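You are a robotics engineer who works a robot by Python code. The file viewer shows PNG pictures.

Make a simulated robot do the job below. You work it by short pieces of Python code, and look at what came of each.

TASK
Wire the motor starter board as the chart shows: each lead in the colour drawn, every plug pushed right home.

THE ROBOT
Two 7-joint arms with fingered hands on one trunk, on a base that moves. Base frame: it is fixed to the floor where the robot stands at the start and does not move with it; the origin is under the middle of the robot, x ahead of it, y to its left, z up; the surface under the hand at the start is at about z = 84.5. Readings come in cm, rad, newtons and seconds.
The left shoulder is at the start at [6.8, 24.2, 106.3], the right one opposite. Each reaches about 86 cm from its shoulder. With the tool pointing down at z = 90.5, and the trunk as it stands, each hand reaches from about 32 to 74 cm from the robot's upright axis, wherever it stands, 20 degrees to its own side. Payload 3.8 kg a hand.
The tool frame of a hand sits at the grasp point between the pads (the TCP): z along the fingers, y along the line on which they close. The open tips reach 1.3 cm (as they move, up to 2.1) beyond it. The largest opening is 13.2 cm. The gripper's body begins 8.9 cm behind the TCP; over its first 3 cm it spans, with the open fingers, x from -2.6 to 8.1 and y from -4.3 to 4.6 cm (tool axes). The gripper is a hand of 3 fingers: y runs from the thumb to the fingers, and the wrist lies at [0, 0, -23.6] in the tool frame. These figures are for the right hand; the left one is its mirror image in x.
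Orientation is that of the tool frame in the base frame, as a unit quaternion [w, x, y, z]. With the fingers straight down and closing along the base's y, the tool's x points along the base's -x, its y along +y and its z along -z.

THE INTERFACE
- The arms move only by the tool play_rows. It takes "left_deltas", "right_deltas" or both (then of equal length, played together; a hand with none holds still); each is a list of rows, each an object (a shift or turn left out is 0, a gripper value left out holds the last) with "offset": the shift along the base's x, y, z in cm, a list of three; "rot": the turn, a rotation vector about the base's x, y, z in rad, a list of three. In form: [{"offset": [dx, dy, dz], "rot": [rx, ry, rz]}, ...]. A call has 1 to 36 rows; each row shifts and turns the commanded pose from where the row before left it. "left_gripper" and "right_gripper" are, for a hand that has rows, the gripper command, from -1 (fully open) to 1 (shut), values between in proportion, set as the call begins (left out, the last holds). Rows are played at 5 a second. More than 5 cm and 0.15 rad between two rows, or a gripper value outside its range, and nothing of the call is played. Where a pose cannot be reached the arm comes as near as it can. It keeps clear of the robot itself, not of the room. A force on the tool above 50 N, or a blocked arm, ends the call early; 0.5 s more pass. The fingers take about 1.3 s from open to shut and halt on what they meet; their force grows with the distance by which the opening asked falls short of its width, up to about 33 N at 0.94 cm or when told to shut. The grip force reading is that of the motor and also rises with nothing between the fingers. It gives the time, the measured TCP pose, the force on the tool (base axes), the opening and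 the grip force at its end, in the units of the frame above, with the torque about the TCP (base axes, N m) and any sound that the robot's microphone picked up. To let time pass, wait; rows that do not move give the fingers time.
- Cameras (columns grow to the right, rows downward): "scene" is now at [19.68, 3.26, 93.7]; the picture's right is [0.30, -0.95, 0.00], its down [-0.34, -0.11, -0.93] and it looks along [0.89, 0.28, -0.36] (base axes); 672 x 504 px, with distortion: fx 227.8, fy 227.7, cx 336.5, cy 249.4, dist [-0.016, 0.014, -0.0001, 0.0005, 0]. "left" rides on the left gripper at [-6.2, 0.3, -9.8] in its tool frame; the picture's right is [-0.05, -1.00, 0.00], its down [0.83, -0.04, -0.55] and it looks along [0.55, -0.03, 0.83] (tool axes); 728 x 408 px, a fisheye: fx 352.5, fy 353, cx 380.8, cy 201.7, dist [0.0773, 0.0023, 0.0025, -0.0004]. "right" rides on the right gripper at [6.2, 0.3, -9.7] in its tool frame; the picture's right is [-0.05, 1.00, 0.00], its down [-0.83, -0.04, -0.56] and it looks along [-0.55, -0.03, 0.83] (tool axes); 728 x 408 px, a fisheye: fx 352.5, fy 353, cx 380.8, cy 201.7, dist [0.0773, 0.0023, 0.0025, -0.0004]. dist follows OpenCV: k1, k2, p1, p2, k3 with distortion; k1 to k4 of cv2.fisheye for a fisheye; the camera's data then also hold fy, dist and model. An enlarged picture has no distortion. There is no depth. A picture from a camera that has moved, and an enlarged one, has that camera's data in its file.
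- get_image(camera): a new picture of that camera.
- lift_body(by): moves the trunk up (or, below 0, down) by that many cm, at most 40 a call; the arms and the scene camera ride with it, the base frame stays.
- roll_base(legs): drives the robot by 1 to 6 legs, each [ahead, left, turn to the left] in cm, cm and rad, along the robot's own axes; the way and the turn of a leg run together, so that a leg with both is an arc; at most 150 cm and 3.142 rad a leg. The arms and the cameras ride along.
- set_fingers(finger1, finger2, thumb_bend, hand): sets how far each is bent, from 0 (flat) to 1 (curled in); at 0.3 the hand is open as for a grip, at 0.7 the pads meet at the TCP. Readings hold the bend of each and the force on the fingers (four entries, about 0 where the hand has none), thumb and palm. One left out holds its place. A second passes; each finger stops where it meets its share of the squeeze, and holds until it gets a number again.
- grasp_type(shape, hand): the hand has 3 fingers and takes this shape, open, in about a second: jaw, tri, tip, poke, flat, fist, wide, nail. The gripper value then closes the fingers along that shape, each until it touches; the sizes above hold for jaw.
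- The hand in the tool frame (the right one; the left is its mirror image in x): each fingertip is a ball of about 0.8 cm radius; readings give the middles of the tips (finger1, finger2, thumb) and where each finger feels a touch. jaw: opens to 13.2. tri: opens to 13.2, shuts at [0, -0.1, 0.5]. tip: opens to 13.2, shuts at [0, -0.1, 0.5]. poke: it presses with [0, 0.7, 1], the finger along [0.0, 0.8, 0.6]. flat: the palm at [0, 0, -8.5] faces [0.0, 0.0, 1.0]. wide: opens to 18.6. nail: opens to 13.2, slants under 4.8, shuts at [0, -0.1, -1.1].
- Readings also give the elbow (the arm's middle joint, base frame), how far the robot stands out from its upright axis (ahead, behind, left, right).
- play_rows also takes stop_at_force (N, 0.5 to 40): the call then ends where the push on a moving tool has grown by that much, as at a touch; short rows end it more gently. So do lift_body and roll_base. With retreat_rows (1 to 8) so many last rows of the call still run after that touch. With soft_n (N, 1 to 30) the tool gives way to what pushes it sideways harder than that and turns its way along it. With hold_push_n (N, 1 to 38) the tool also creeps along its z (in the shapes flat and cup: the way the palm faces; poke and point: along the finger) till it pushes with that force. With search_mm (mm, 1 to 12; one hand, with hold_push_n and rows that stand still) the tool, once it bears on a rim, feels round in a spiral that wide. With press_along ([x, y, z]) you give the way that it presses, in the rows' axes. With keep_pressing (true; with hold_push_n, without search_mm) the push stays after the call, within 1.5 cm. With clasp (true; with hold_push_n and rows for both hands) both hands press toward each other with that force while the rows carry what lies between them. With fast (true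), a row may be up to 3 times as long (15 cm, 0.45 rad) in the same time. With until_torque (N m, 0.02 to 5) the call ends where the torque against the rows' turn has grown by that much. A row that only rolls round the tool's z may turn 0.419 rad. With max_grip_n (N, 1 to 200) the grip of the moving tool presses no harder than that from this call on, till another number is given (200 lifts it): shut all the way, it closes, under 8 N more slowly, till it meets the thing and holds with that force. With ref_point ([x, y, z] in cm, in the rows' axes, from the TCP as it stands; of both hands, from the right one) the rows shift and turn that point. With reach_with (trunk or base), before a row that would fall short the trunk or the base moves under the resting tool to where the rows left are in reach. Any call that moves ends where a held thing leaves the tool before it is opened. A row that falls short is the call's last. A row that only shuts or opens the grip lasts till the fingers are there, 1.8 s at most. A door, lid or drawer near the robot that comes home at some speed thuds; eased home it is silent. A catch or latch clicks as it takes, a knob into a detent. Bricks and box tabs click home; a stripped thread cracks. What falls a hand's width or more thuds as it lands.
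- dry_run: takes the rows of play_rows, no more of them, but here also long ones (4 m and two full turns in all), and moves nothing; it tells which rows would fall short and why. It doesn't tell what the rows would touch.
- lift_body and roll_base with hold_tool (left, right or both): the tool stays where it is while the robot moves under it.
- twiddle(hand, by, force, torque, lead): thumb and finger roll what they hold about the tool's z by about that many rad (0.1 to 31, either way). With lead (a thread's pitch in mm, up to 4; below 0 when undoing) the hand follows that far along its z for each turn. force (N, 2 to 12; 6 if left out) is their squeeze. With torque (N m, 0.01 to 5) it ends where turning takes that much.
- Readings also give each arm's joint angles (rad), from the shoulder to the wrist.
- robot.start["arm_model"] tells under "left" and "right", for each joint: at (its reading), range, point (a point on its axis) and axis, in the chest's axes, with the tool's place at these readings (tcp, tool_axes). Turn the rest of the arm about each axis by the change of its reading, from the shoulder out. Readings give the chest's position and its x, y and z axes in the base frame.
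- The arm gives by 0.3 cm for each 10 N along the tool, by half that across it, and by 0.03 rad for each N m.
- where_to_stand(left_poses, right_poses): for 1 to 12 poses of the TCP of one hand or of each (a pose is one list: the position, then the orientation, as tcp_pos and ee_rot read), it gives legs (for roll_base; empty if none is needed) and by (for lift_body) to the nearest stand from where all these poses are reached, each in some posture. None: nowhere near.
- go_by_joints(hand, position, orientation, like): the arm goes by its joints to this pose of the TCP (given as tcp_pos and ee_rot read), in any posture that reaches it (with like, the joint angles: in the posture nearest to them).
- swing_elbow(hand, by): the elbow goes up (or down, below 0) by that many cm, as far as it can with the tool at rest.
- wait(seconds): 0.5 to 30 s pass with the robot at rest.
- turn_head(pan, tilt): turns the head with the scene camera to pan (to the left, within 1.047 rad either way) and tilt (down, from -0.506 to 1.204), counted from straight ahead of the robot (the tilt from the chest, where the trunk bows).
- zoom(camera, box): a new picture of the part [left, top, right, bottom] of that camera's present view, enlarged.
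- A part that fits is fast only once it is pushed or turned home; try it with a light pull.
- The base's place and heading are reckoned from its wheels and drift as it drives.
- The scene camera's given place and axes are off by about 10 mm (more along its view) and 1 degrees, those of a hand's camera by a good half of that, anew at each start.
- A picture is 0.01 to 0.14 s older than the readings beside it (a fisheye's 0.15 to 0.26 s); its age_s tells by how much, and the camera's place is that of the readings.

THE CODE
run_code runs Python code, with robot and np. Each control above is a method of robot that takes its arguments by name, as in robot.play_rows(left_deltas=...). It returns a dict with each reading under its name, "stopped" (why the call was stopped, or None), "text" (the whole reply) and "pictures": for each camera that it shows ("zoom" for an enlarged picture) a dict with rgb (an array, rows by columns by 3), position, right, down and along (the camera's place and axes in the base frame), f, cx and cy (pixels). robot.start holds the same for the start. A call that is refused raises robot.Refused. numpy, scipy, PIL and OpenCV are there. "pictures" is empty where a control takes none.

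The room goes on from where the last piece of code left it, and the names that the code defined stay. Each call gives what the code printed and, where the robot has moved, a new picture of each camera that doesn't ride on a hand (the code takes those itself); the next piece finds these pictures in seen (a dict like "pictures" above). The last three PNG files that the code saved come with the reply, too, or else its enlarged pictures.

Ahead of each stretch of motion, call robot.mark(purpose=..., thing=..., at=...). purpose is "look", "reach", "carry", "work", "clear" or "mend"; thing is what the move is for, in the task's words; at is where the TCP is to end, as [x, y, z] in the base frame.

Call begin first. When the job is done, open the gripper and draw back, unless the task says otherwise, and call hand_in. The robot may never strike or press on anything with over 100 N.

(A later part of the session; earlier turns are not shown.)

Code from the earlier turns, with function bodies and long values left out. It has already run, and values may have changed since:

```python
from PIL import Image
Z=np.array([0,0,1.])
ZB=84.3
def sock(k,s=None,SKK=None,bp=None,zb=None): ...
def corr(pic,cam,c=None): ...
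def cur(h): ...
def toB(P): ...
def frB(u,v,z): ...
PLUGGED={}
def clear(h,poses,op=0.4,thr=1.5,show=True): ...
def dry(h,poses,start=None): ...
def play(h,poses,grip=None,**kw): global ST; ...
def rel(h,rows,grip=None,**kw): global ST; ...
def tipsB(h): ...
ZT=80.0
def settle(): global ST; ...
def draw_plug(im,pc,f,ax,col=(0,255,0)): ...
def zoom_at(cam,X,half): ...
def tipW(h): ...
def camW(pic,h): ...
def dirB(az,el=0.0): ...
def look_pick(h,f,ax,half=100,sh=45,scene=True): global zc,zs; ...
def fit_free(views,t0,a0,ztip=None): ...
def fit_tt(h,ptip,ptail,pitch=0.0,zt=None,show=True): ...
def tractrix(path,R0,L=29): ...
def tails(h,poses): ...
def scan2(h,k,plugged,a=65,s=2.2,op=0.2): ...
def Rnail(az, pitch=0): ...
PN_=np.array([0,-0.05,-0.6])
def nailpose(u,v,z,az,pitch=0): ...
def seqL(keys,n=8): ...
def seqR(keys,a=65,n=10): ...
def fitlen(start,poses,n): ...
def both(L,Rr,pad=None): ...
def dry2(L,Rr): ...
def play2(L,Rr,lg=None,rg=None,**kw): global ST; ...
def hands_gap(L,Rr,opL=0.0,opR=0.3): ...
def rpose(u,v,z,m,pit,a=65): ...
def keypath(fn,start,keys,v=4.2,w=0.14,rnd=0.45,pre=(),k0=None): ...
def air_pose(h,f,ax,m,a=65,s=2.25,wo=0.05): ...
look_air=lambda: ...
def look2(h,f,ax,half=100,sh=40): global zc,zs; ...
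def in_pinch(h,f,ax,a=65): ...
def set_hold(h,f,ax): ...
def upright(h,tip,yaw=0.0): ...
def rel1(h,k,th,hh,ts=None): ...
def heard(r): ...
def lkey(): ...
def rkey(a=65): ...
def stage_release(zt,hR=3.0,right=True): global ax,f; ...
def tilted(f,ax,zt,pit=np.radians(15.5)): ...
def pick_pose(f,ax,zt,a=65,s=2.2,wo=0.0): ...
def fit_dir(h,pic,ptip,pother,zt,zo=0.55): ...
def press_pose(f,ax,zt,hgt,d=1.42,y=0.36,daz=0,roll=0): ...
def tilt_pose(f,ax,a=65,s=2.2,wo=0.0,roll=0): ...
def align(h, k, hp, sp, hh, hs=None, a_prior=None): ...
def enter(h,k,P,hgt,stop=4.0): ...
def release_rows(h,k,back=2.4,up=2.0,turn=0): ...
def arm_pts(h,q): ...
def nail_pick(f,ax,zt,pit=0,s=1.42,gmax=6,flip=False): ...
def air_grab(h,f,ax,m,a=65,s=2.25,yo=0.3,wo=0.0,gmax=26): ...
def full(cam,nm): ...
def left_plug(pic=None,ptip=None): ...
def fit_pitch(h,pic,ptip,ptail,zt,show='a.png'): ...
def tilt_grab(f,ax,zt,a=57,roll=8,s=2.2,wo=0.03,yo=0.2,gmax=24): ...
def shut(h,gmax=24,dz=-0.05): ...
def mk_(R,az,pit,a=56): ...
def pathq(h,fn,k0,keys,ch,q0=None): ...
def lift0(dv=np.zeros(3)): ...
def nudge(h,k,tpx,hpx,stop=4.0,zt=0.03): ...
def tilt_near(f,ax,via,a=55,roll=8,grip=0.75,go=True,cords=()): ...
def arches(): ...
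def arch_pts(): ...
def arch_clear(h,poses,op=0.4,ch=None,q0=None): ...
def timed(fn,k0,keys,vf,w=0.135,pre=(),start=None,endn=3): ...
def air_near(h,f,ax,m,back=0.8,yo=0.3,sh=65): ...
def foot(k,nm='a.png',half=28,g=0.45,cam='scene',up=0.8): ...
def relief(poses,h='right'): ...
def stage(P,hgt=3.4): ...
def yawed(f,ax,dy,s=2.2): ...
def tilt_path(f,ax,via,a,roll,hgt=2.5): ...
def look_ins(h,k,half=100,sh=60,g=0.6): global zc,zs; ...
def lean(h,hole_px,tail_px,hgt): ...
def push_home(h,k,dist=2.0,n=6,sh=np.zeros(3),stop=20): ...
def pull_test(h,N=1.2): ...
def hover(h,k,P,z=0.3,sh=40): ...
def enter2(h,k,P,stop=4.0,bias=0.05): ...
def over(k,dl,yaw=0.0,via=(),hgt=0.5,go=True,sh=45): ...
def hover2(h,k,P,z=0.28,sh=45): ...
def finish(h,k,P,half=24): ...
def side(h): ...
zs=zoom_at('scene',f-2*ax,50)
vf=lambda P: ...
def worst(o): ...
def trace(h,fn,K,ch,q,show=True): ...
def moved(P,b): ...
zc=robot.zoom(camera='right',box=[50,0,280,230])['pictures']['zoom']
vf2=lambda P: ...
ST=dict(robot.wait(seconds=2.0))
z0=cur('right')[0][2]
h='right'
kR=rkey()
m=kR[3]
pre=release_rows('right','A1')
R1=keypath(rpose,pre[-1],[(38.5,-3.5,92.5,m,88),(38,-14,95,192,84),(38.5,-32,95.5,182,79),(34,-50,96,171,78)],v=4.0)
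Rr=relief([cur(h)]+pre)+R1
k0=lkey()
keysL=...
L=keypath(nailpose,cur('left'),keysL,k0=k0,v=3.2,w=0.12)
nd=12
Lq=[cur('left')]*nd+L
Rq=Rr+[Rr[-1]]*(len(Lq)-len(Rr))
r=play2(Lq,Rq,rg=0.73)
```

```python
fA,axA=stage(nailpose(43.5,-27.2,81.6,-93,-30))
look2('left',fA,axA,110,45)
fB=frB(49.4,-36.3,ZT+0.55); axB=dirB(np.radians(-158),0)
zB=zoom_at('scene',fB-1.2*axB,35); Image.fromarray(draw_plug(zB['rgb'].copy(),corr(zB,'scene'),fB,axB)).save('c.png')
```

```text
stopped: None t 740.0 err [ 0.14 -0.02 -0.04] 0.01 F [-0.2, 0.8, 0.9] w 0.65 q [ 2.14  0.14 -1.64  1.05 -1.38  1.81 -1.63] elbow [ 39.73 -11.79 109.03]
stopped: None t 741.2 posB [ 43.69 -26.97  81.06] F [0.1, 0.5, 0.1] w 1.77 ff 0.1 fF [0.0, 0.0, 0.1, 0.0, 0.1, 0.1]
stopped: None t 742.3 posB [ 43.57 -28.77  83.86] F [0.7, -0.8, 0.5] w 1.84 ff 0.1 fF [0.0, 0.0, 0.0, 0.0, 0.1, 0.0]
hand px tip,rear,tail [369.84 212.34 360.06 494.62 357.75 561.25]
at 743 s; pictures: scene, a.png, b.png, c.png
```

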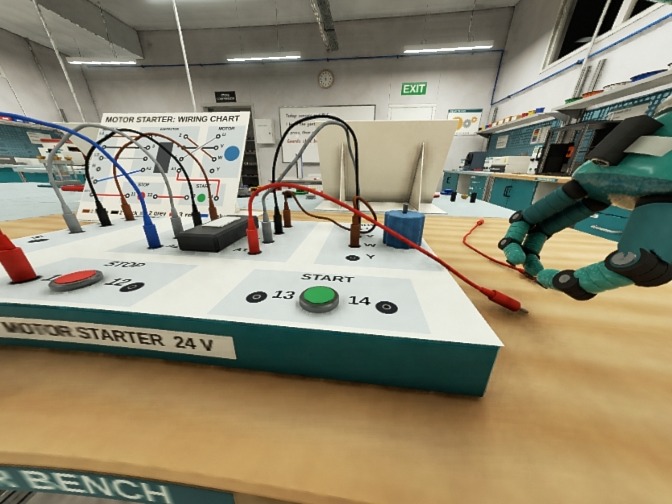

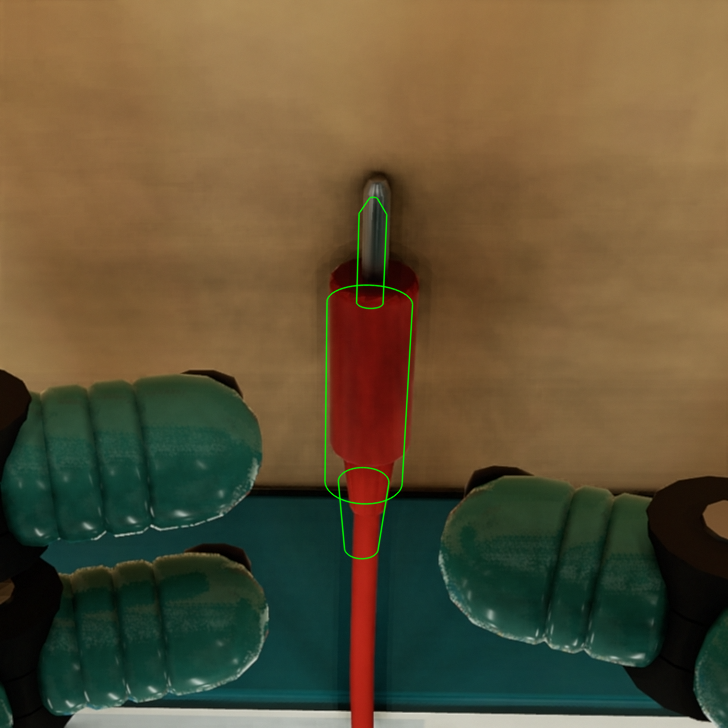

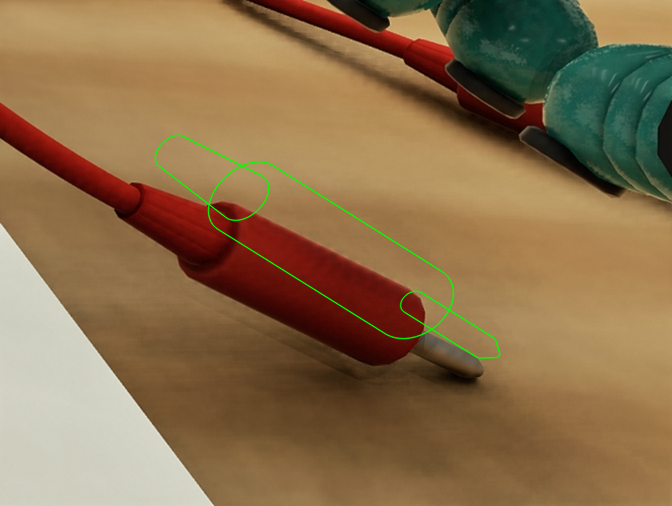

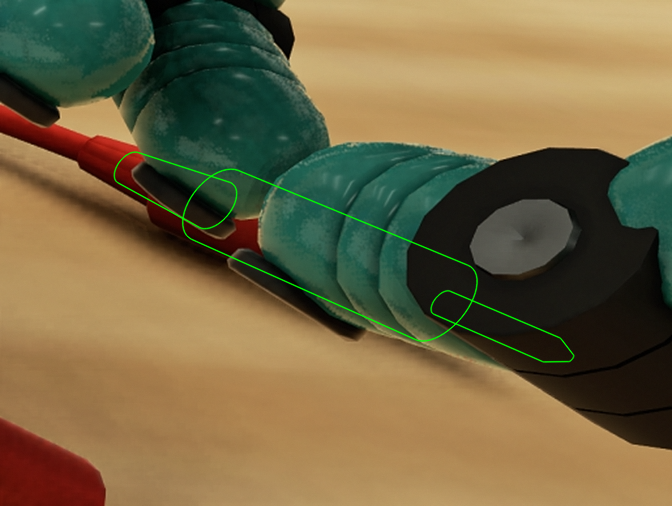

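```python
fA,axA=fit_free([(camW(zc,'left'),{'tip':(377,175),'front':(374,280),'tail':(366,508)},.03),(corr(zs,'scene'),{'tip':(482,373),'rear':(208,240),'tail':(129,201)},.04)],fA+1.38*axA,axA,ztip=ZT+0.14)
f=frB(49.9,-36.0,ZT+0.55); ax=axB; c=toB(f-1.42*ax)[0]
k0=lkey(); keys=[(47,-32.5,86,-125,-14),(c[0],c[1],ZT+3.5,-158,0)]
L=keypath(nailpose,cur('left'),keys,k0=k0,v=3.0,w=0.14); print(len(L))
clear('left',L,0.7); arch_clear('left',L,0.7); hands_gap(L,[cur('right')]*len(L),0.7,0.4); t=dry('left',L+[(L[-1][0]-3.3*Z,L[-1][1])]); print(t[:300])
if t.startswith('every'):
    robot.mark(purpose='reach',thing='plug of the red lead for 12 and 13',at=(L[-1][0]-3*Z).tolist())
    play('left',L,grip=0.7); settle(); look_pick('left',f,ax,110,scene=False)
```

```text
tip [ 43.46 -29.76  80.13] az -92.7 pitch 24.1 res [ 0.  -0.4  2.6 -0.7 -0.1 -0.8 -0.4 -0.2  1.3  0.7  0.5  0.9  0.5 -0.2]
11
clear {}
left arch hand (17.5, 'f2', 0, 'arch1') arm (7.9, 10, 'arch1')
hands gap (6.3, 'wrist', 'f2', 0)
every row is in reach
left fingertips at the last pose, as now bent (base frame): [[59.3, -22.8, 80.8], [61.2, -21.4, 80.9], [58.1, -19.3, 80.8]]
stopped: None t 745.3 err [-0.06 -0.06 -0.07] 0.01 F [-0.4, 0.2, 0.0] w 1.87 q [ 2.11  0.25 -1.49  0.94 -1.42  1.44 -2.98] elbow [ 41.67  -8.82 109.56]
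hand px tip,rear,tail [381.88 214.21 373.92 498.84 372.05 565.71]
at 746 s; pictures: scene, a.png
```

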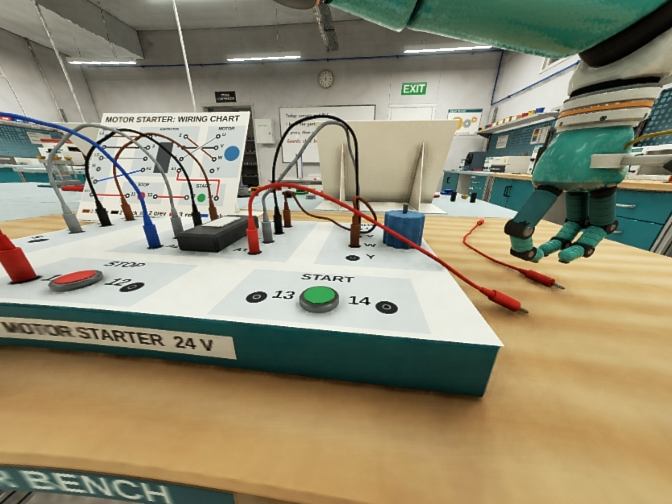

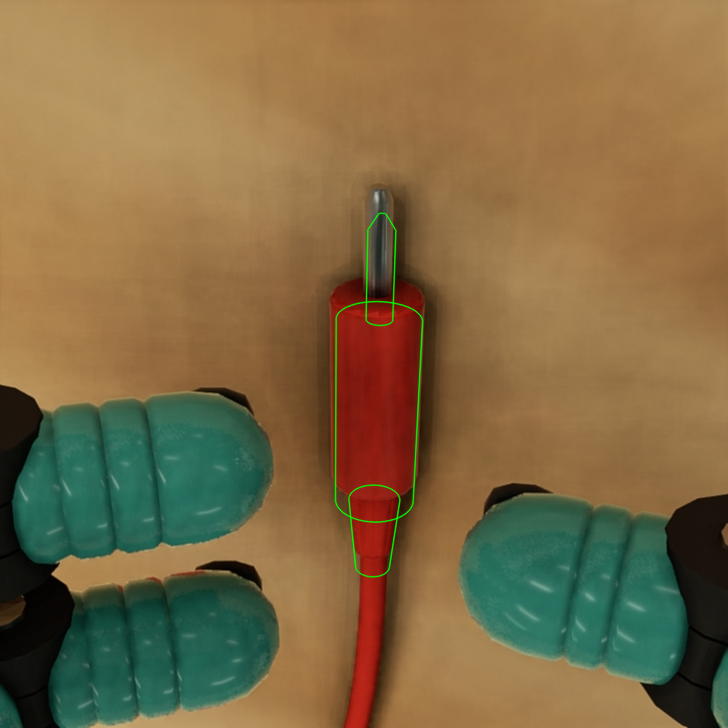

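```python
f,ax=fit_tt('left',(379,186),(373,549),show=False)
P=nail_pick(f,ax,ZT)
```

```text
len 5.39 (5.36) front [ 49.61 -36.15  80.55] az -157.5
clear {'table': (-1.1, 'f1', 2)}
every row is in reach
stopped: None t 746.7 err [ 0.24 -0.11  0.07] 0.004 F [-0.2, -0.3, -0.6] w 1.87 q [ 2.07  0.22 -1.51  0.89 -1.44  1.41 -2.98] elbow [ 41.42  -9.27 108.22]
stopped: None t 747.5 posB [ 50.99 -35.63  79.89] F [0.3, 0.1, -0.3] w 1.87 ff 0.1 fF [0.0, 0.0, 0.0, 0.1, 0.1, 0.1]
[0.89 1.   0.97] None
stopped: None t 748.4 posB [ 51.14 -35.71  79.79] F [-0.6, 0.2, 3.1] w 1.92 ff 0.1 fF [0.8, 0.6, 0.1, 0.0, 2.3, 0.0]
[0.89 0.9  1.04] [[-1.04, 1.63, -0.26], [1.24, 1.63, -0.36], [0.15, -1.78, -0.34]]
stopped: None t 749.1 posB [ 51.15 -35.73  79.79] F [0.3, -0.5, 4.4] w 0.94 ff 2.8 fF [2.2, 2.1, 0.0, 0.0, 4.3, 0.0]
[0.8  0.87 0.97] [[-1.16, 1.1, -1.09], [1.19, 1.11, -1.17], [0.0, -1.33, -1.28]] [3.2, 3.0, 0.0, 0.0, 3.9, 0.0]
at 750 s; pictures: scene, a.png
```

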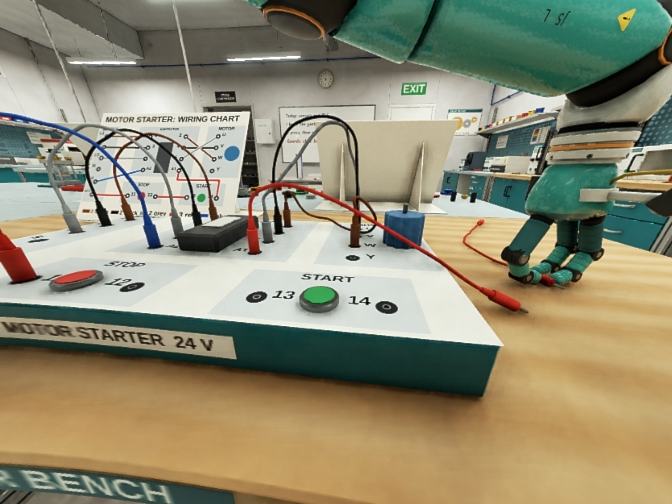

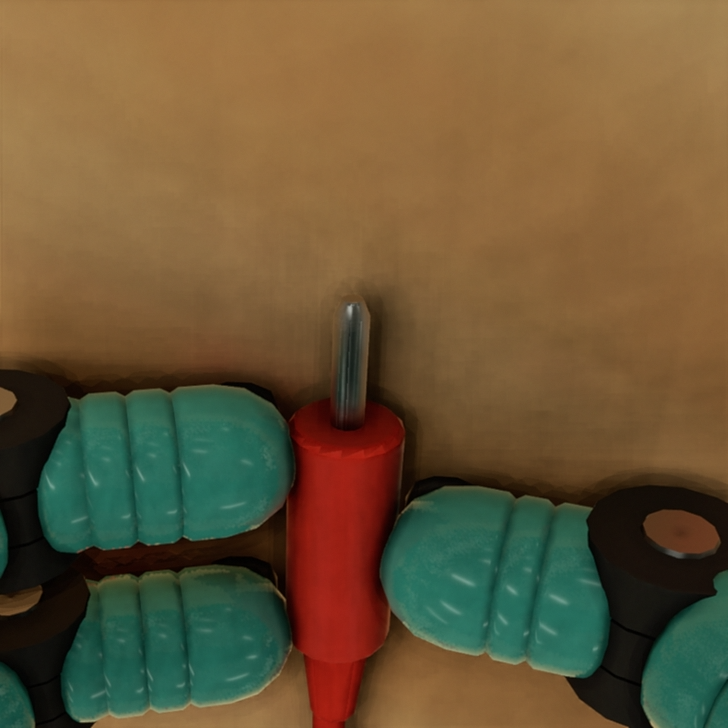

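```python
pre=lift0(); k0=lkey(); k0[2]+=2.8; print(k0)
keys=[(52,-35.7,89,-148,10),(58,-36.5,101,-112,34),(63,-37.5,111,-76,50),(62.5,-37.5,118,-62,56),(58,-37.5,123.5,-60,56),(45,-37,124.5,-60,56),(40.3,-29,124.5,-60,56),(40.3,-10,124.5,-62,56),(41,0.8,124.4,-64,56)]
vf2=lambda P: float(np.interp(P[2],[104,110,118,123.5],[3.6,1.8,1.8,2.8]))
L=timed(nailpose,k0,keys,vf2,pre=pre,endn=5); print(len(L))
clear('left',L,0.0); arch_clear('left',L,0.0)
kR=rkey(); R1=keypath(rpose,cur('right'),[(38.5,-36,95,180,78),(36,-18,94,188,82),(33.2,1.9,91.2,193,90)],k0=kR,v=3.6)
n1=next(i for i,P in enumerate(L) if toB(P[0])[0][1]>-24); print(n1,len(R1))
Lq=L+[L[-1]]*max(0,n1+len(R1)-len(L)); Rq=[cur('right')]*n1+R1; Rq+=[Rq[-1]]*(len(Lq)-len(Rq))
hands_gap(Lq,Rq,0,0.4); clear('right',Rq,0.4); arch_clear('right',Rq)
ft=frB(80,-40.5,80.5)
for i in range(0,len(Lq),3): c=Lq[i][0]+Lq[i][1]@PN_; print(i,np.round(toB(c)[0],1),round(np.linalg.norm(c+2.56*Lq[i][1][:,0]-ft),1),np.round(toB(Rq[i][0])[0],1))
ok=dry2(Lq,Rq)
```

```text
[  51.13  -35.66   83.1  -157.46    0.33]
44
clear {'table': (-0.7, 'f2', 0)}
left arch hand (18.0, 'thumb', 4, 'arch1') arm (7.3, 0, 'arch1')
32 16
hands gap (11.3, 'thumb', 'wrist', 45)
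clear {}
right arch hand (12.1, 'f2', 47, 'arch6') arm (22.3, 47, 'arch6')
0 [ 51.1 -35.7  81.1] 27.1 [ 33.2 -50.   95.2]
3 [ 51.6 -35.7  86.5] 27.4 [ 33.2 -50.   95.2]
6 [ 54.4 -36.   93.8] 27.7 [ 33.2 -50.   95.2]
9 [ 57.6 -36.5 100.1] 28.8 [ 33.2 -50.   95.2]
12 [ 60.6 -37.  106.1] 31.2 [ 33.2 -50.   95.2]
15 [ 62.8 -37.5 111.7] 34.4 [ 33.2 -50.   95.2]
18 [ 62.4 -37.5 116.9] 39.1 [ 33.2 -50.   95.2]
21 [ 59.1 -37.5 122. ] 45.1 [ 33.2 -50.   95.2]
24 [ 51.7 -37.3 124. ] 50.7 [ 33.2 -50.   95.2]
27 [ 44.1 -35.  124.5] 56.0 [ 33.2 -50.   95.2]
30 [ 40.5 -27.5 124.5] 59.7 [ 33.2 -50.   95.2]
33 [ 40.3 -19.4 124.5] 62.3 [ 35.  -44.7  95.3]
36 [ 40.3 -11.  124.5] 65.8 [ 37.3 -34.4  95.1]
39 [ 40.7  -3.4 124.4] 69.4 [ 36.2 -23.9  94.6]
42 [ 41.    0.4 124.4] 71.4 [ 34.7 -13.3  93.5]
45 [ 41.    0.8 124.4] 71.6 [33.2 -2.7 92. ]
every row is in reach
at 750 s; pictures: scene
```

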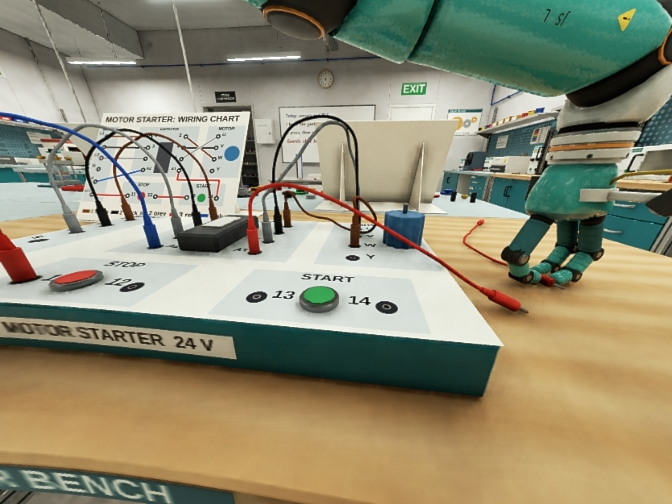

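```python
keys1=[(52,-35.7,89,-148,10),(58,-36.5,101,-112,34),(63,-37.5,111,-76,50),(62.5,-37.5,118,-62,56),(60,-37.5,122.5,-60,56)]
L=timed(nailpose,k0,keys1,vf2,pre=pre,endn=2); print(len(L))
robot.mark(purpose='carry',thing='red lead for 12 and 13',at=nailpose(41,0.8,124.4,-64,56)[0].tolist())
play('left',L); print(ST['left_fingertips'],ST['left_finger forces'])
```

```text
23
stopped: None t 754.6 err [ 0.23 -0.13 -0.27] 0.009 F [-0.4, -0.1, -0.7] w 0.78 q [ 2.45  0.74 -1.31  1.23 -1.46  0.94 -1.21] elbow [ 42.24   4.28 125.24]
[[-1.18, 1.0, -1.13], [1.19, 1.11, -1.17], [-0.02, -1.39, -1.19]] [2.2, 2.0, 0.0, 0.1, 4.1, 0.0]
at 755 s; pictures: scene
```

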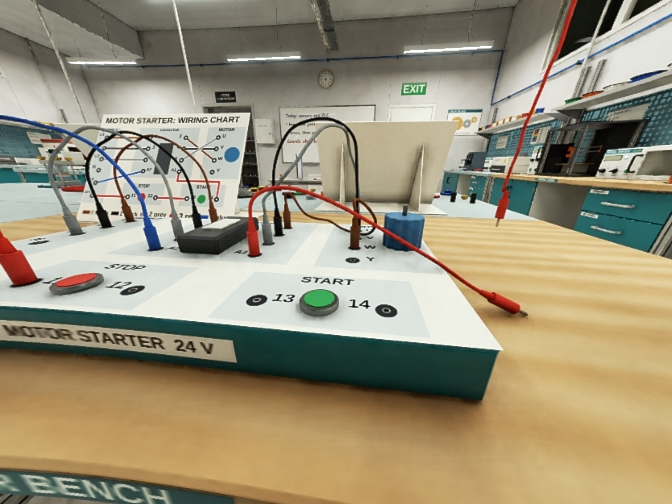

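```python
k0=lkey(); keys2=[(54,-37.3,124.3,-60,56),(45,-36.5,124.5,-60,56),(40.0,-29,124.5,-60,56),(40.0,-10,124.5,-62,56),(41,0.8,124.4,-64,56)]
L=timed(nailpose,k0,keys2,lambda P:2.8,start=cur('left'),endn=5); print(len(L))
kR=rkey(); R1=keypath(rpose,cur('right'),[(38.5,-36,95,180,78),(36,-18,94,188,82),(33.2,1.9,91.2,193,90)],k0=kR,v=3.6)
n1=next(i for i,P in enumerate(L) if toB(P[0])[0][1]>-24)
Lq=L+[L[-1]]*max(0,n1+len(R1)-len(L)); Rq=[cur('right')]*n1+R1; Rq+=[Rq[-1]]*(len(Lq)-len(Rq)); print(len(Lq))
hands_gap(Lq,Rq,0,0.4)
if dry2(Lq,Rq):
    play2(Lq,Rq,rg=0.72); ST=dict(robot.wait(seconds=2.5)); print(lkey(),rkey())
    f=frB(39.4,3.9,89.0); ax=-Z; look2('right',f,ax,100,70)
```

```text
23
27
hands gap (11.3, 'thumb', 'wrist', 24)
every row is in reach
stopped: None t 762.3
  left err [-0.29  0.13  0.11] w 0.77 fF [2.1, 1.8, 0.0, 0.0, 4.0, 0.0] q [ 2.42  2.02 -0.96  2.14 -0.79  1.22 -1.48]
  right err [-0.01 -0.16  0.01] w 1.8 fF [0.1, 0.0, 0.0, 0.1, 0.0, 0.0] q [ 2.56  0.17 -1.46  1.91  1.49 -1.32 -0.21]
[ 40.75   1.01 124.52 -63.74  55.86] [ 33.18   1.71  91.21 193.12  89.95]
at 765 s; pictures: scene, a.png, b.png
```

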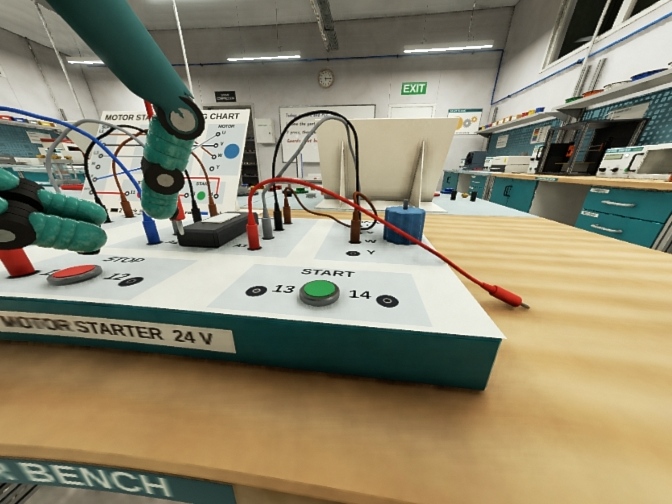

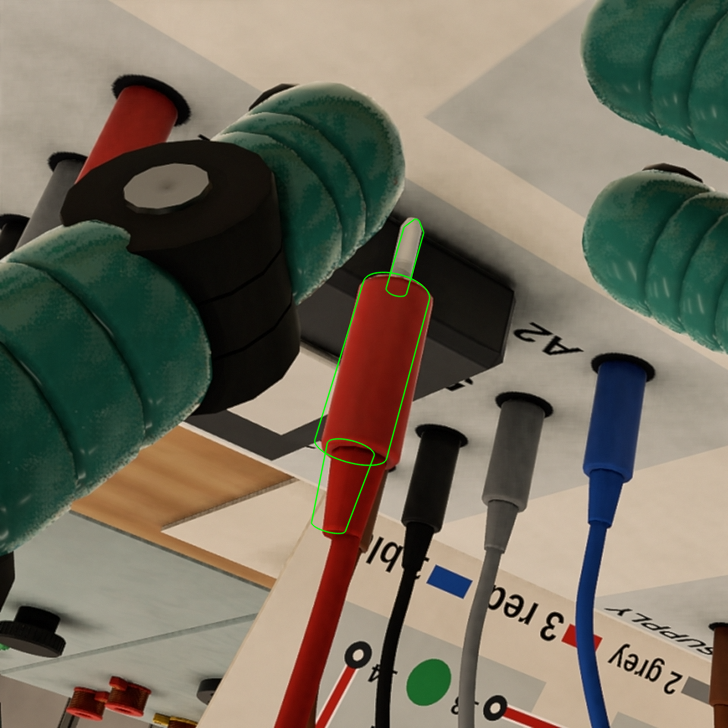

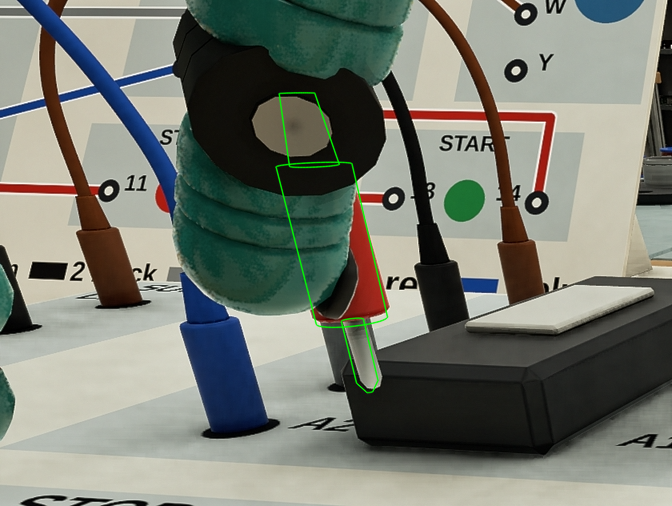

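```python
f,ax=fit_free([(camW(zc,'right'),{'tip':(414,218),'rear':(360,456),'tail':(342,531)},.03),(corr(zs,'scene'),{'tip':(374,391),'front':(353,316)},.04)],f+1.38*ax,ax)
robot.mark(purpose='reach',thing='hanging plug of the red lead',at=air_pose('right',f,ax,195)[0].tolist())
air_near('right',f,ax,195,sh=62)
```

```text
tip [39.41  3.83 87.63] az -94.1 pitch 86.4 res [ 0.  -1.1  0.7 -0.3 -0.8 -0.1  1.1 -0.4 -0.1 -0.6  1.8]
clear {}
every row is in reach
stopped: None t 766.0 err [-0.11  0.22  0.11] 0.01 F [0.0, -0.5, -0.6] w 1.8 q [ 2.52  0.12 -1.48  1.66  1.52 -1.32 -0.48] elbow [ 31.07 -28.   120.61]
at 766 s; pictures: scene, a.png, b.png
```

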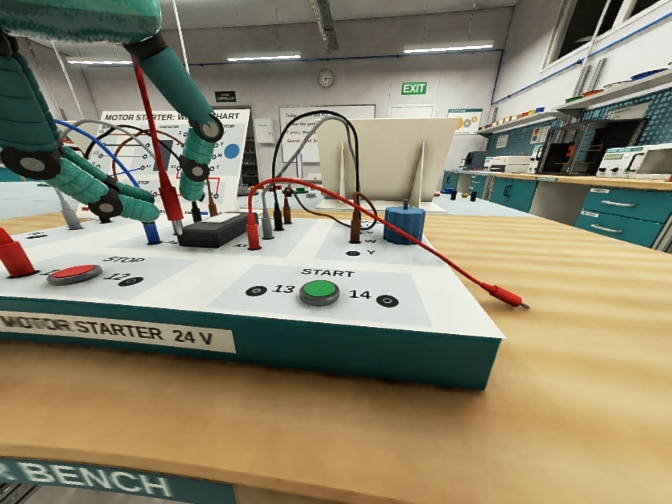

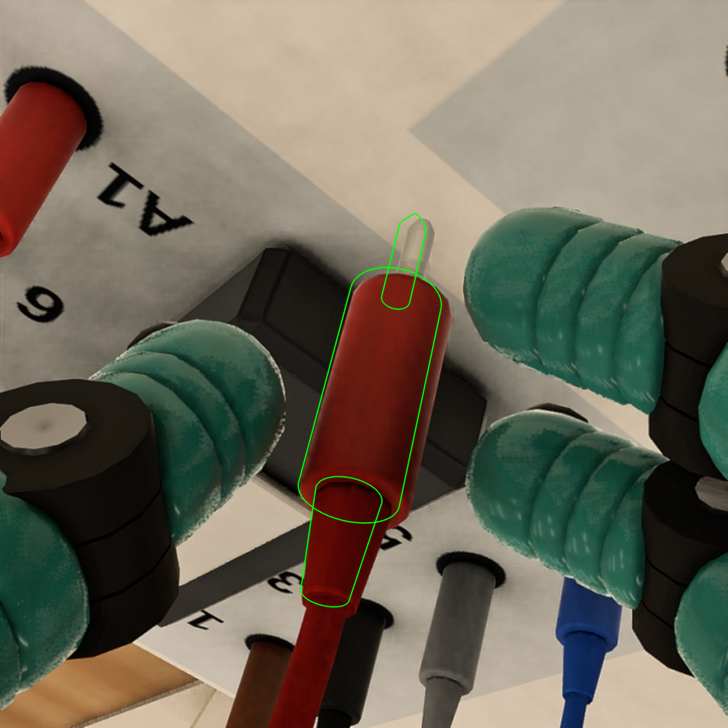

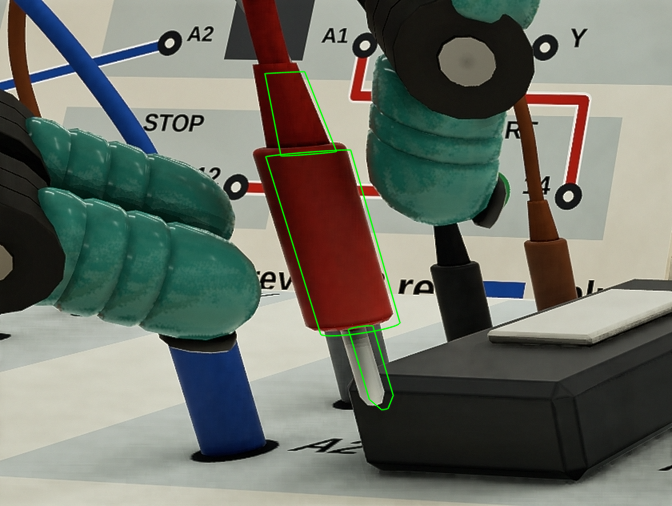

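```python
f,ax=fit_free([(camW(zc,'right'),{'tip':(423,218),'rear':(356,503),'tail':(332,603)},.03),(corr(zs,'scene'),{'tip':(376,405),'front':(350,325),'rear':(299,148),'tail':(273,65)},.04)],f+1.38*ax,ax)
air_grab('right',f,ax,195,s=2.25,wo=0.06); settle(); print(ST['right_fingertips'],ST['right_finger forces']); look2('right',f,ax,100,62)
```

```text
tip [39.28  3.86 87.72] az -100.7 pitch 86.0 res [ 0.  -0.3 -0.   0.1 -0.3  0.3  0.1 -0.5  0.1  0.4 -0.7 -0.4 -0.2  0.5  0.6]
shift [ 0.66  0.22 -0.01]
stopped: None t 767.3 err [-0.07 -0.17 -0.07] 0.009 F [0.1, -0.5, 0.2] w 1.8 q [ 2.53  0.11 -1.49  1.63  1.53 -1.32 -0.5 ] elbow [ 30.92 -27.69 120.87]
front in pinch (p,n,w) [2.23 0.38 0.06] axis [1.   0.01 0.01]
stopped: None t 768.4 posB [38.92  3.34 91.53] F [0.7, 0.1, 0.0] w 0.09 ff 26.3 fF [0.0, 6.9, 0.1, 0.0, 7.2, 0.1]
[[1.23, -0.17, 0.11], [-1.13, 1.21, 0.6], [-0.02, -0.5, 0.13]] span 2.09 [0.1, 17.2, 0.1, 0.0, 23.5, 0.0]
[[1.23, -0.17, 0.11], [-1.13, 1.21, 0.6], [-0.02, -0.5, 0.13]] [0.1, 17.2, 0.0, 0.1, 23.6, 0.1]
at 769 s; pictures: scene, a.png, b.png
```

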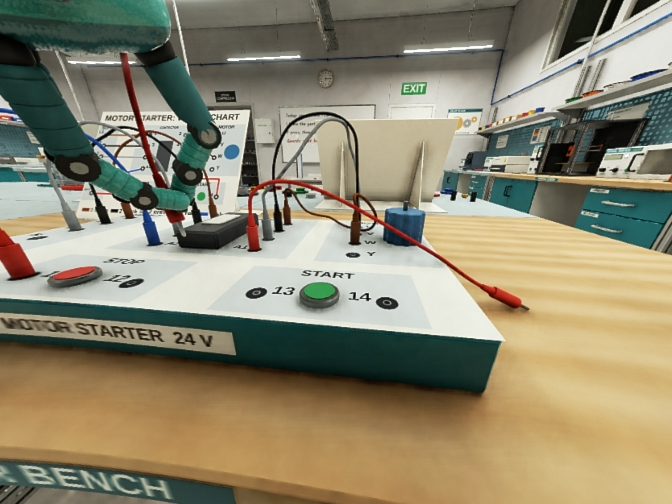

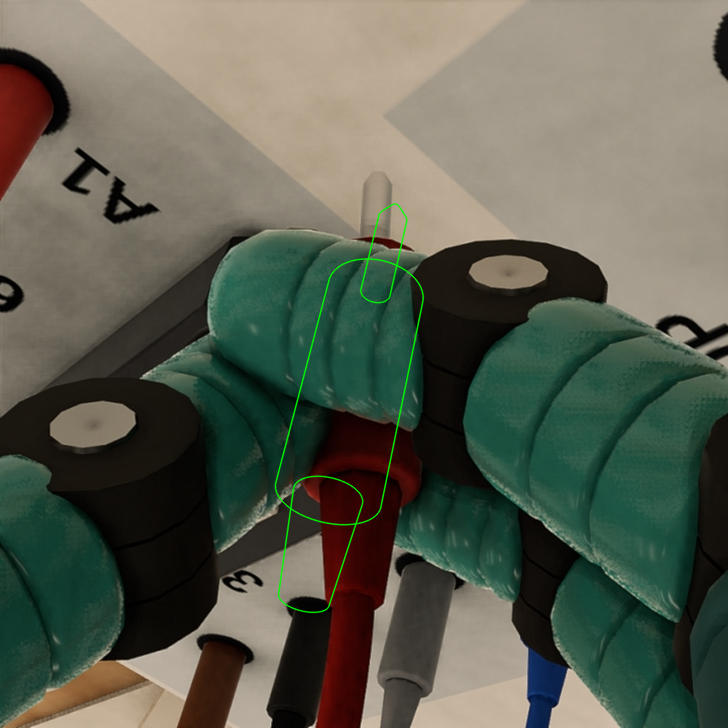

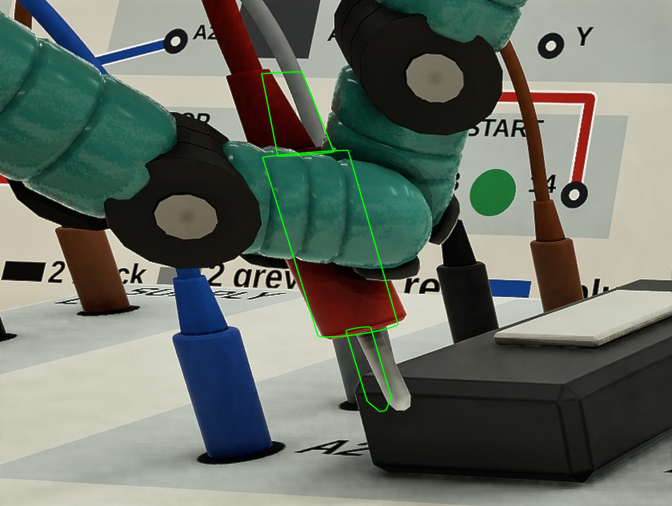

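```python
f,ax=fit_free([(camW(zc,'right'),{'tip':(378,172),'rear':(362,484),'tail':(353,598)},.03),(corr(zs,'scene'),{'tip':(404,410),'front':(367,328),'tail':(248,72)},.04)],f+1.38*ax,ax)
set_hold('right',f,ax); s_=side('right')
if s_>0.08: over('12',dl=[-1.5,2.0,-6.5,0,0],hgt=0.5,sh=58)
```

```text
tip [39.04  3.29 87.82] az -83.6 pitch 77.5 res [ 0.  -2.3  0.1 -2.2  0.6 -1.2 -0.3 -1.3  0.3 -1.6  1.  -1.8  1.4]
front in pinch (p,n,w) [2.18 0.09 0.44] axis [ 0.99 -0.15  0.01]
tips dist,s [(1.75, 1.64), (1.0, 2.14), (1.14, 2.2)] tool ax [0.44 0.08 0.89]
offset toward pocket 0.24
hands gap (6.0, 'thumb', 'wrist', 5)
clear {'board': (0.39, 'f1', 6)}
right arch hand (7.5, 'f2', 6, 'arch6') arm (17.3, 6, 'arch6')
every row is in reach
stopped: None t 771.1
  left err [-0.03 -0.12 -0.12] w 0.77 fF [2.1, 1.9, 0.0, 0.0, 4.1, 0.0] q [ 2.42  2.26 -1.11  2.34 -0.73  1.09 -1.64]
  right err [-0.05 -0.01 -0.04] w 0.0 fF [0.1, 8.9, 0.1, 0.0, 9.9, 0.1] q [ 2.45  0.13 -1.5   1.78  1.36 -1.16 -0.26]
tip,front,rear,tail px [[352.0, 273.0], [347.0, 365.0], [336.0, 581.0], [330.0, 691.0]] socket px [352. 247.]
tip,front,rear,tail px [[359.0, 331.0], [328.0, 242.0], [259.0, 46.0], [227.0, -46.0]] socket px [372. 359.]
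at 772 s; pictures: scene, a.png, b.png
```

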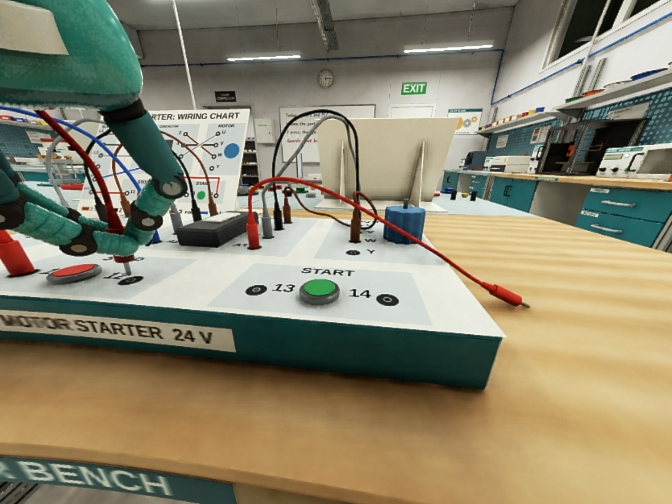

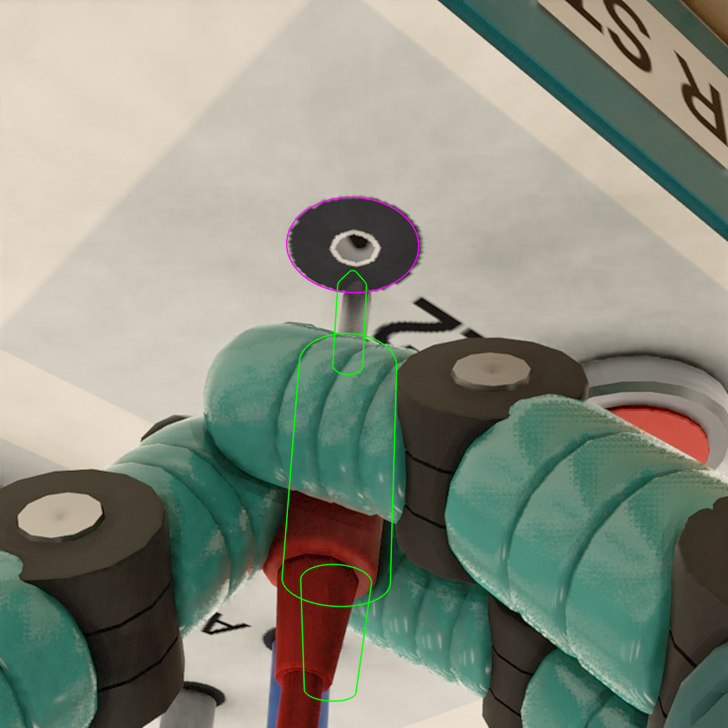

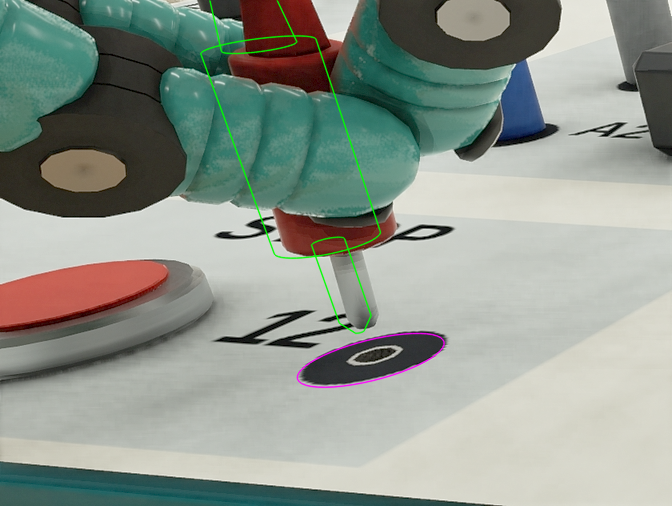

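```python
hp={'tip':(356,277),'rear':(322,567),'tail':(302,674)}; sp={'tip':(367,328),'front':(338,235),'rear':(286,52)}
t_,a_=tipW('right'); f,ax=fit_free([(camW(zc,'right'),hp,.03),(corr(zs,'scene'),sp,.04)],t_,a_); set_hold('right',f,ax)
P,hg=align('right','12',hp,sp,(355,247),(375,356)); print(hg); side('right'); print(ST['right_fingertips'],ST['right_finger forces'])
clear('right',[(P[0]+0.25*Z,P[1]),(P[0]-1.7*Z,P[1])],-0.3,thr=2)
robot.mark(purpose='work',thing='plug into socket 12',at=(P[0]-1.38*Z).tolist())
hover('right','12',P,z=0.27,sh=58)
```

```text
tip [36.12  6.62 84.89] az 78.5 pitch 85.4 res [ 0.  -1.9  1.8 -2.4  1.  -0.1  0.2 -1.2  0.7  0.4  3.5 -1.7 -0.4]
front in pinch (p,n,w) [2.26 0.06 0.29] axis [ 1.   -0.08 -0.03]
tips dist,s [(1.67, 1.77), (1.07, 2.18), (1.16, 2.17)] tool ax [0.38 0.13 0.92]
hole-tip [-0.06 -0.07 -0.41] axis [ 0.01  0.08 -1.  ] tilt 4.5 res [-0.5  0.4 -0.8  0.3  0.5 -0.1 -0.6  0.1  0.7  1.7 -0.3 -0.7]
0.4104386081898923
offset toward pocket 0.37
[[1.27, -0.05, 0.18], [-1.17, 1.07, 0.58], [0.0, -0.72, 0.36]] [0.0, 8.8, 0.1, 0.1, 9.7, 0.1]
clear {'board': (0.32, 'f1', 1), 'stop': (1.76, 'f2', 1)}
stopped: None t 772.4 err [ 0.16 -0.05  0.07] 0.01 F [-0.4, -0.8, -0.4] w 0.0 q [ 2.47  0.09 -1.5   1.7   1.44 -1.21 -0.35] elbow [ 31.54 -27.94 118.9 ]
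tip,front,rear,tail px [[359.0, 270.0], [348.0, 356.0], [322.0, 561.0], [309.0, 667.0]] socket px [370. 248.]
tip,front,rear,tail px [[358.0, 334.0], [327.0, 246.0], [260.0, 53.0], [228.0, -38.0]] socket px [355. 359.]
at 773 s; pictures: scene, a.png, b.png
```

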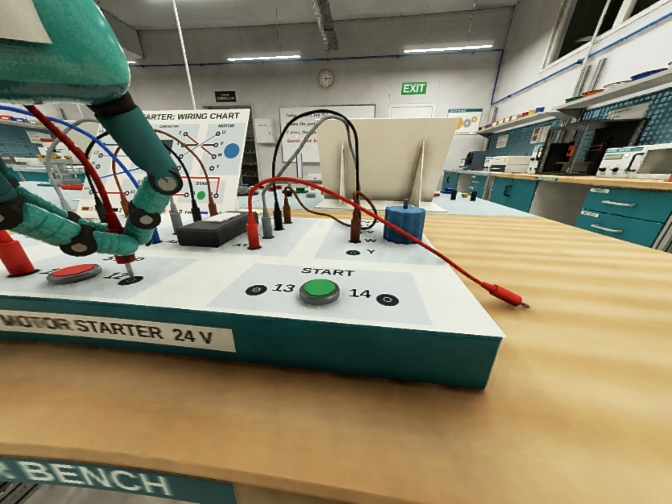

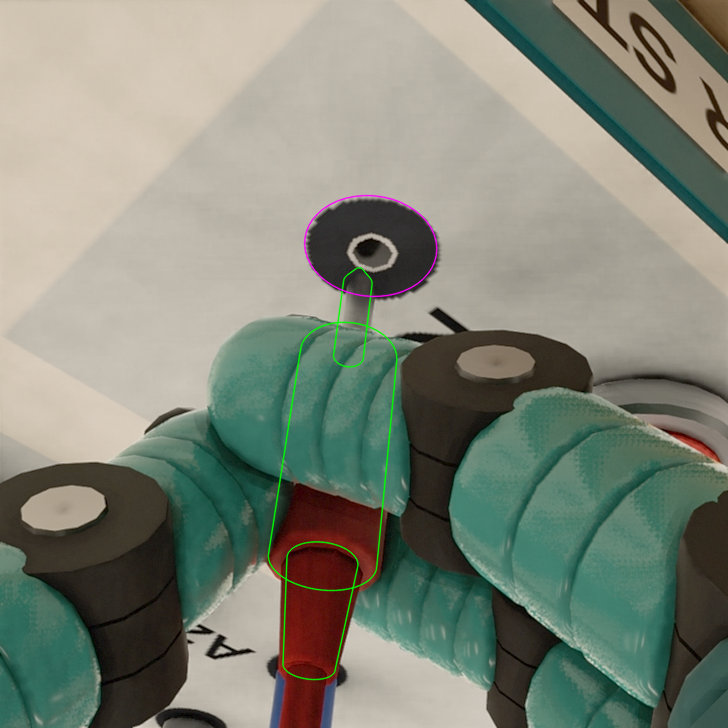

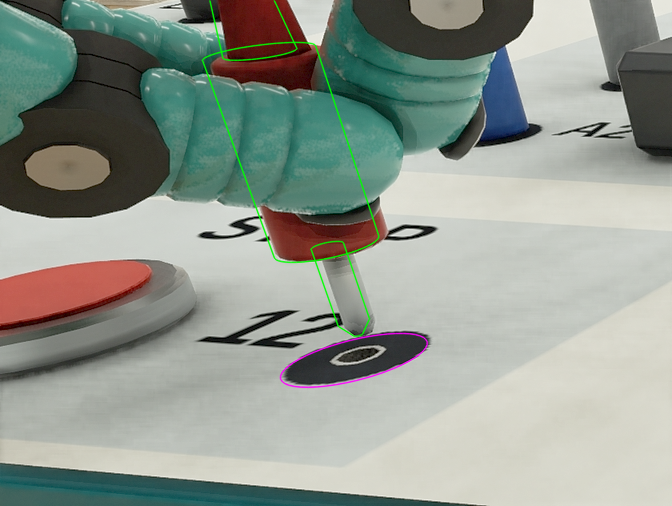

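```python
P,hg=align('right','12',{'tip':(360,269),'rear':(325,563),'tail':(306,671)},{'tip':(364,336),'front':(330,243),'rear':(266,52)},(373,253),(358,356)); print(hg)
dep=enter2('right','12',P,bias=0.02); settle(); print(ST['right_fingertips'],ST['right_finger forces']); look_ins('right','12',100,58)
```

```text
hole-tip [-0.06  0.13 -0.33] axis [-0.02 -0.01 -1.  ] tilt 1.3 res [-0.2 -0.2 -0.4  0.1  0.7 -0.3 -0.6 -0.7  0.7  0.7  0.2  0. ]
0.325741158817749
stopped: stopped in row 5 (right hand): the force on the tool changed by as much as was asked; the commanded pose now lies on the row's line, as far along as the tool got t 774.4 posB [35.95  6.18 88.13] F [-0.2, -0.5, 1.4] w 0.09 ff 15.5 fF [0.0, 12.1, 0.0, 0.1, 14.7, 0.0]
depth 0.15
[[1.27, -0.05, 0.18], [-1.17, 1.07, 0.58], [0.04, -0.82, 0.4]] [0.0, 9.9, 0.1, 0.0, 11.3, 0.1]
tip,front,rear,tail px [[348.0, 299.0], [337.0, 386.0], [311.0, 592.0], [298.0, 698.0]] socket px [331. 298.]
tip,front,rear,tail px [[360.0, 332.0], [329.0, 244.0], [263.0, 53.0], [232.0, -36.0]] socket px [373. 324.]
at 775 s; pictures: scene, a.png, b.png
```

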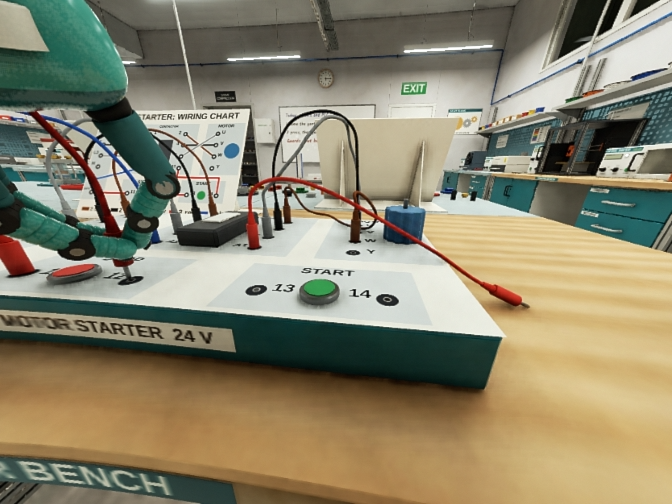

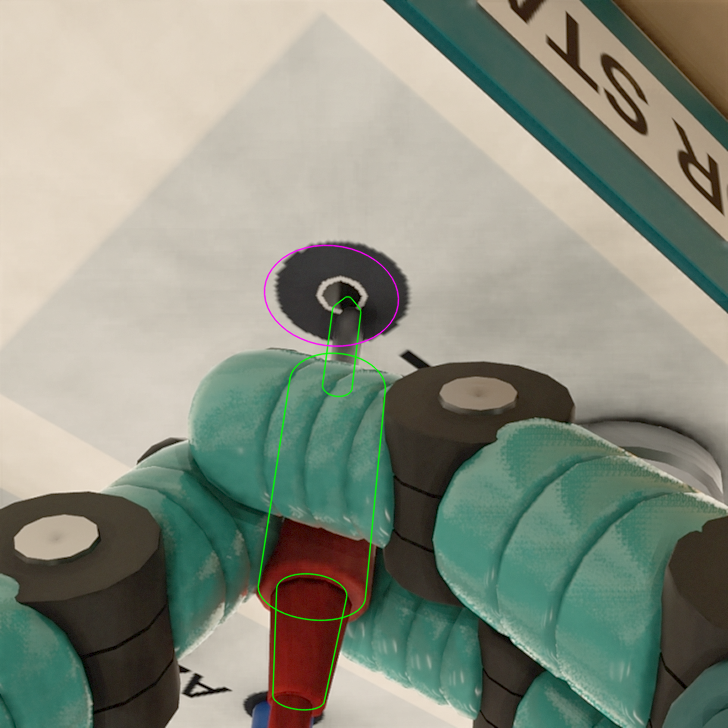

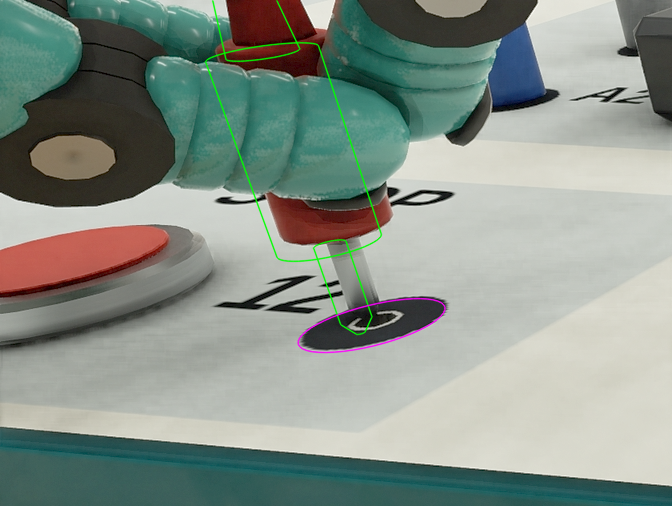

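```python
zc=zoom_at('right',sock('12'),34); Image.fromarray((255*(zc['rgb']/255.)**0.4).astype(np.uint8)).save('a.png')
zs=foot('12','b.png',28,0.4,up=0.3)
```

```text
at 775 s; pictures: a.png, b.png
```

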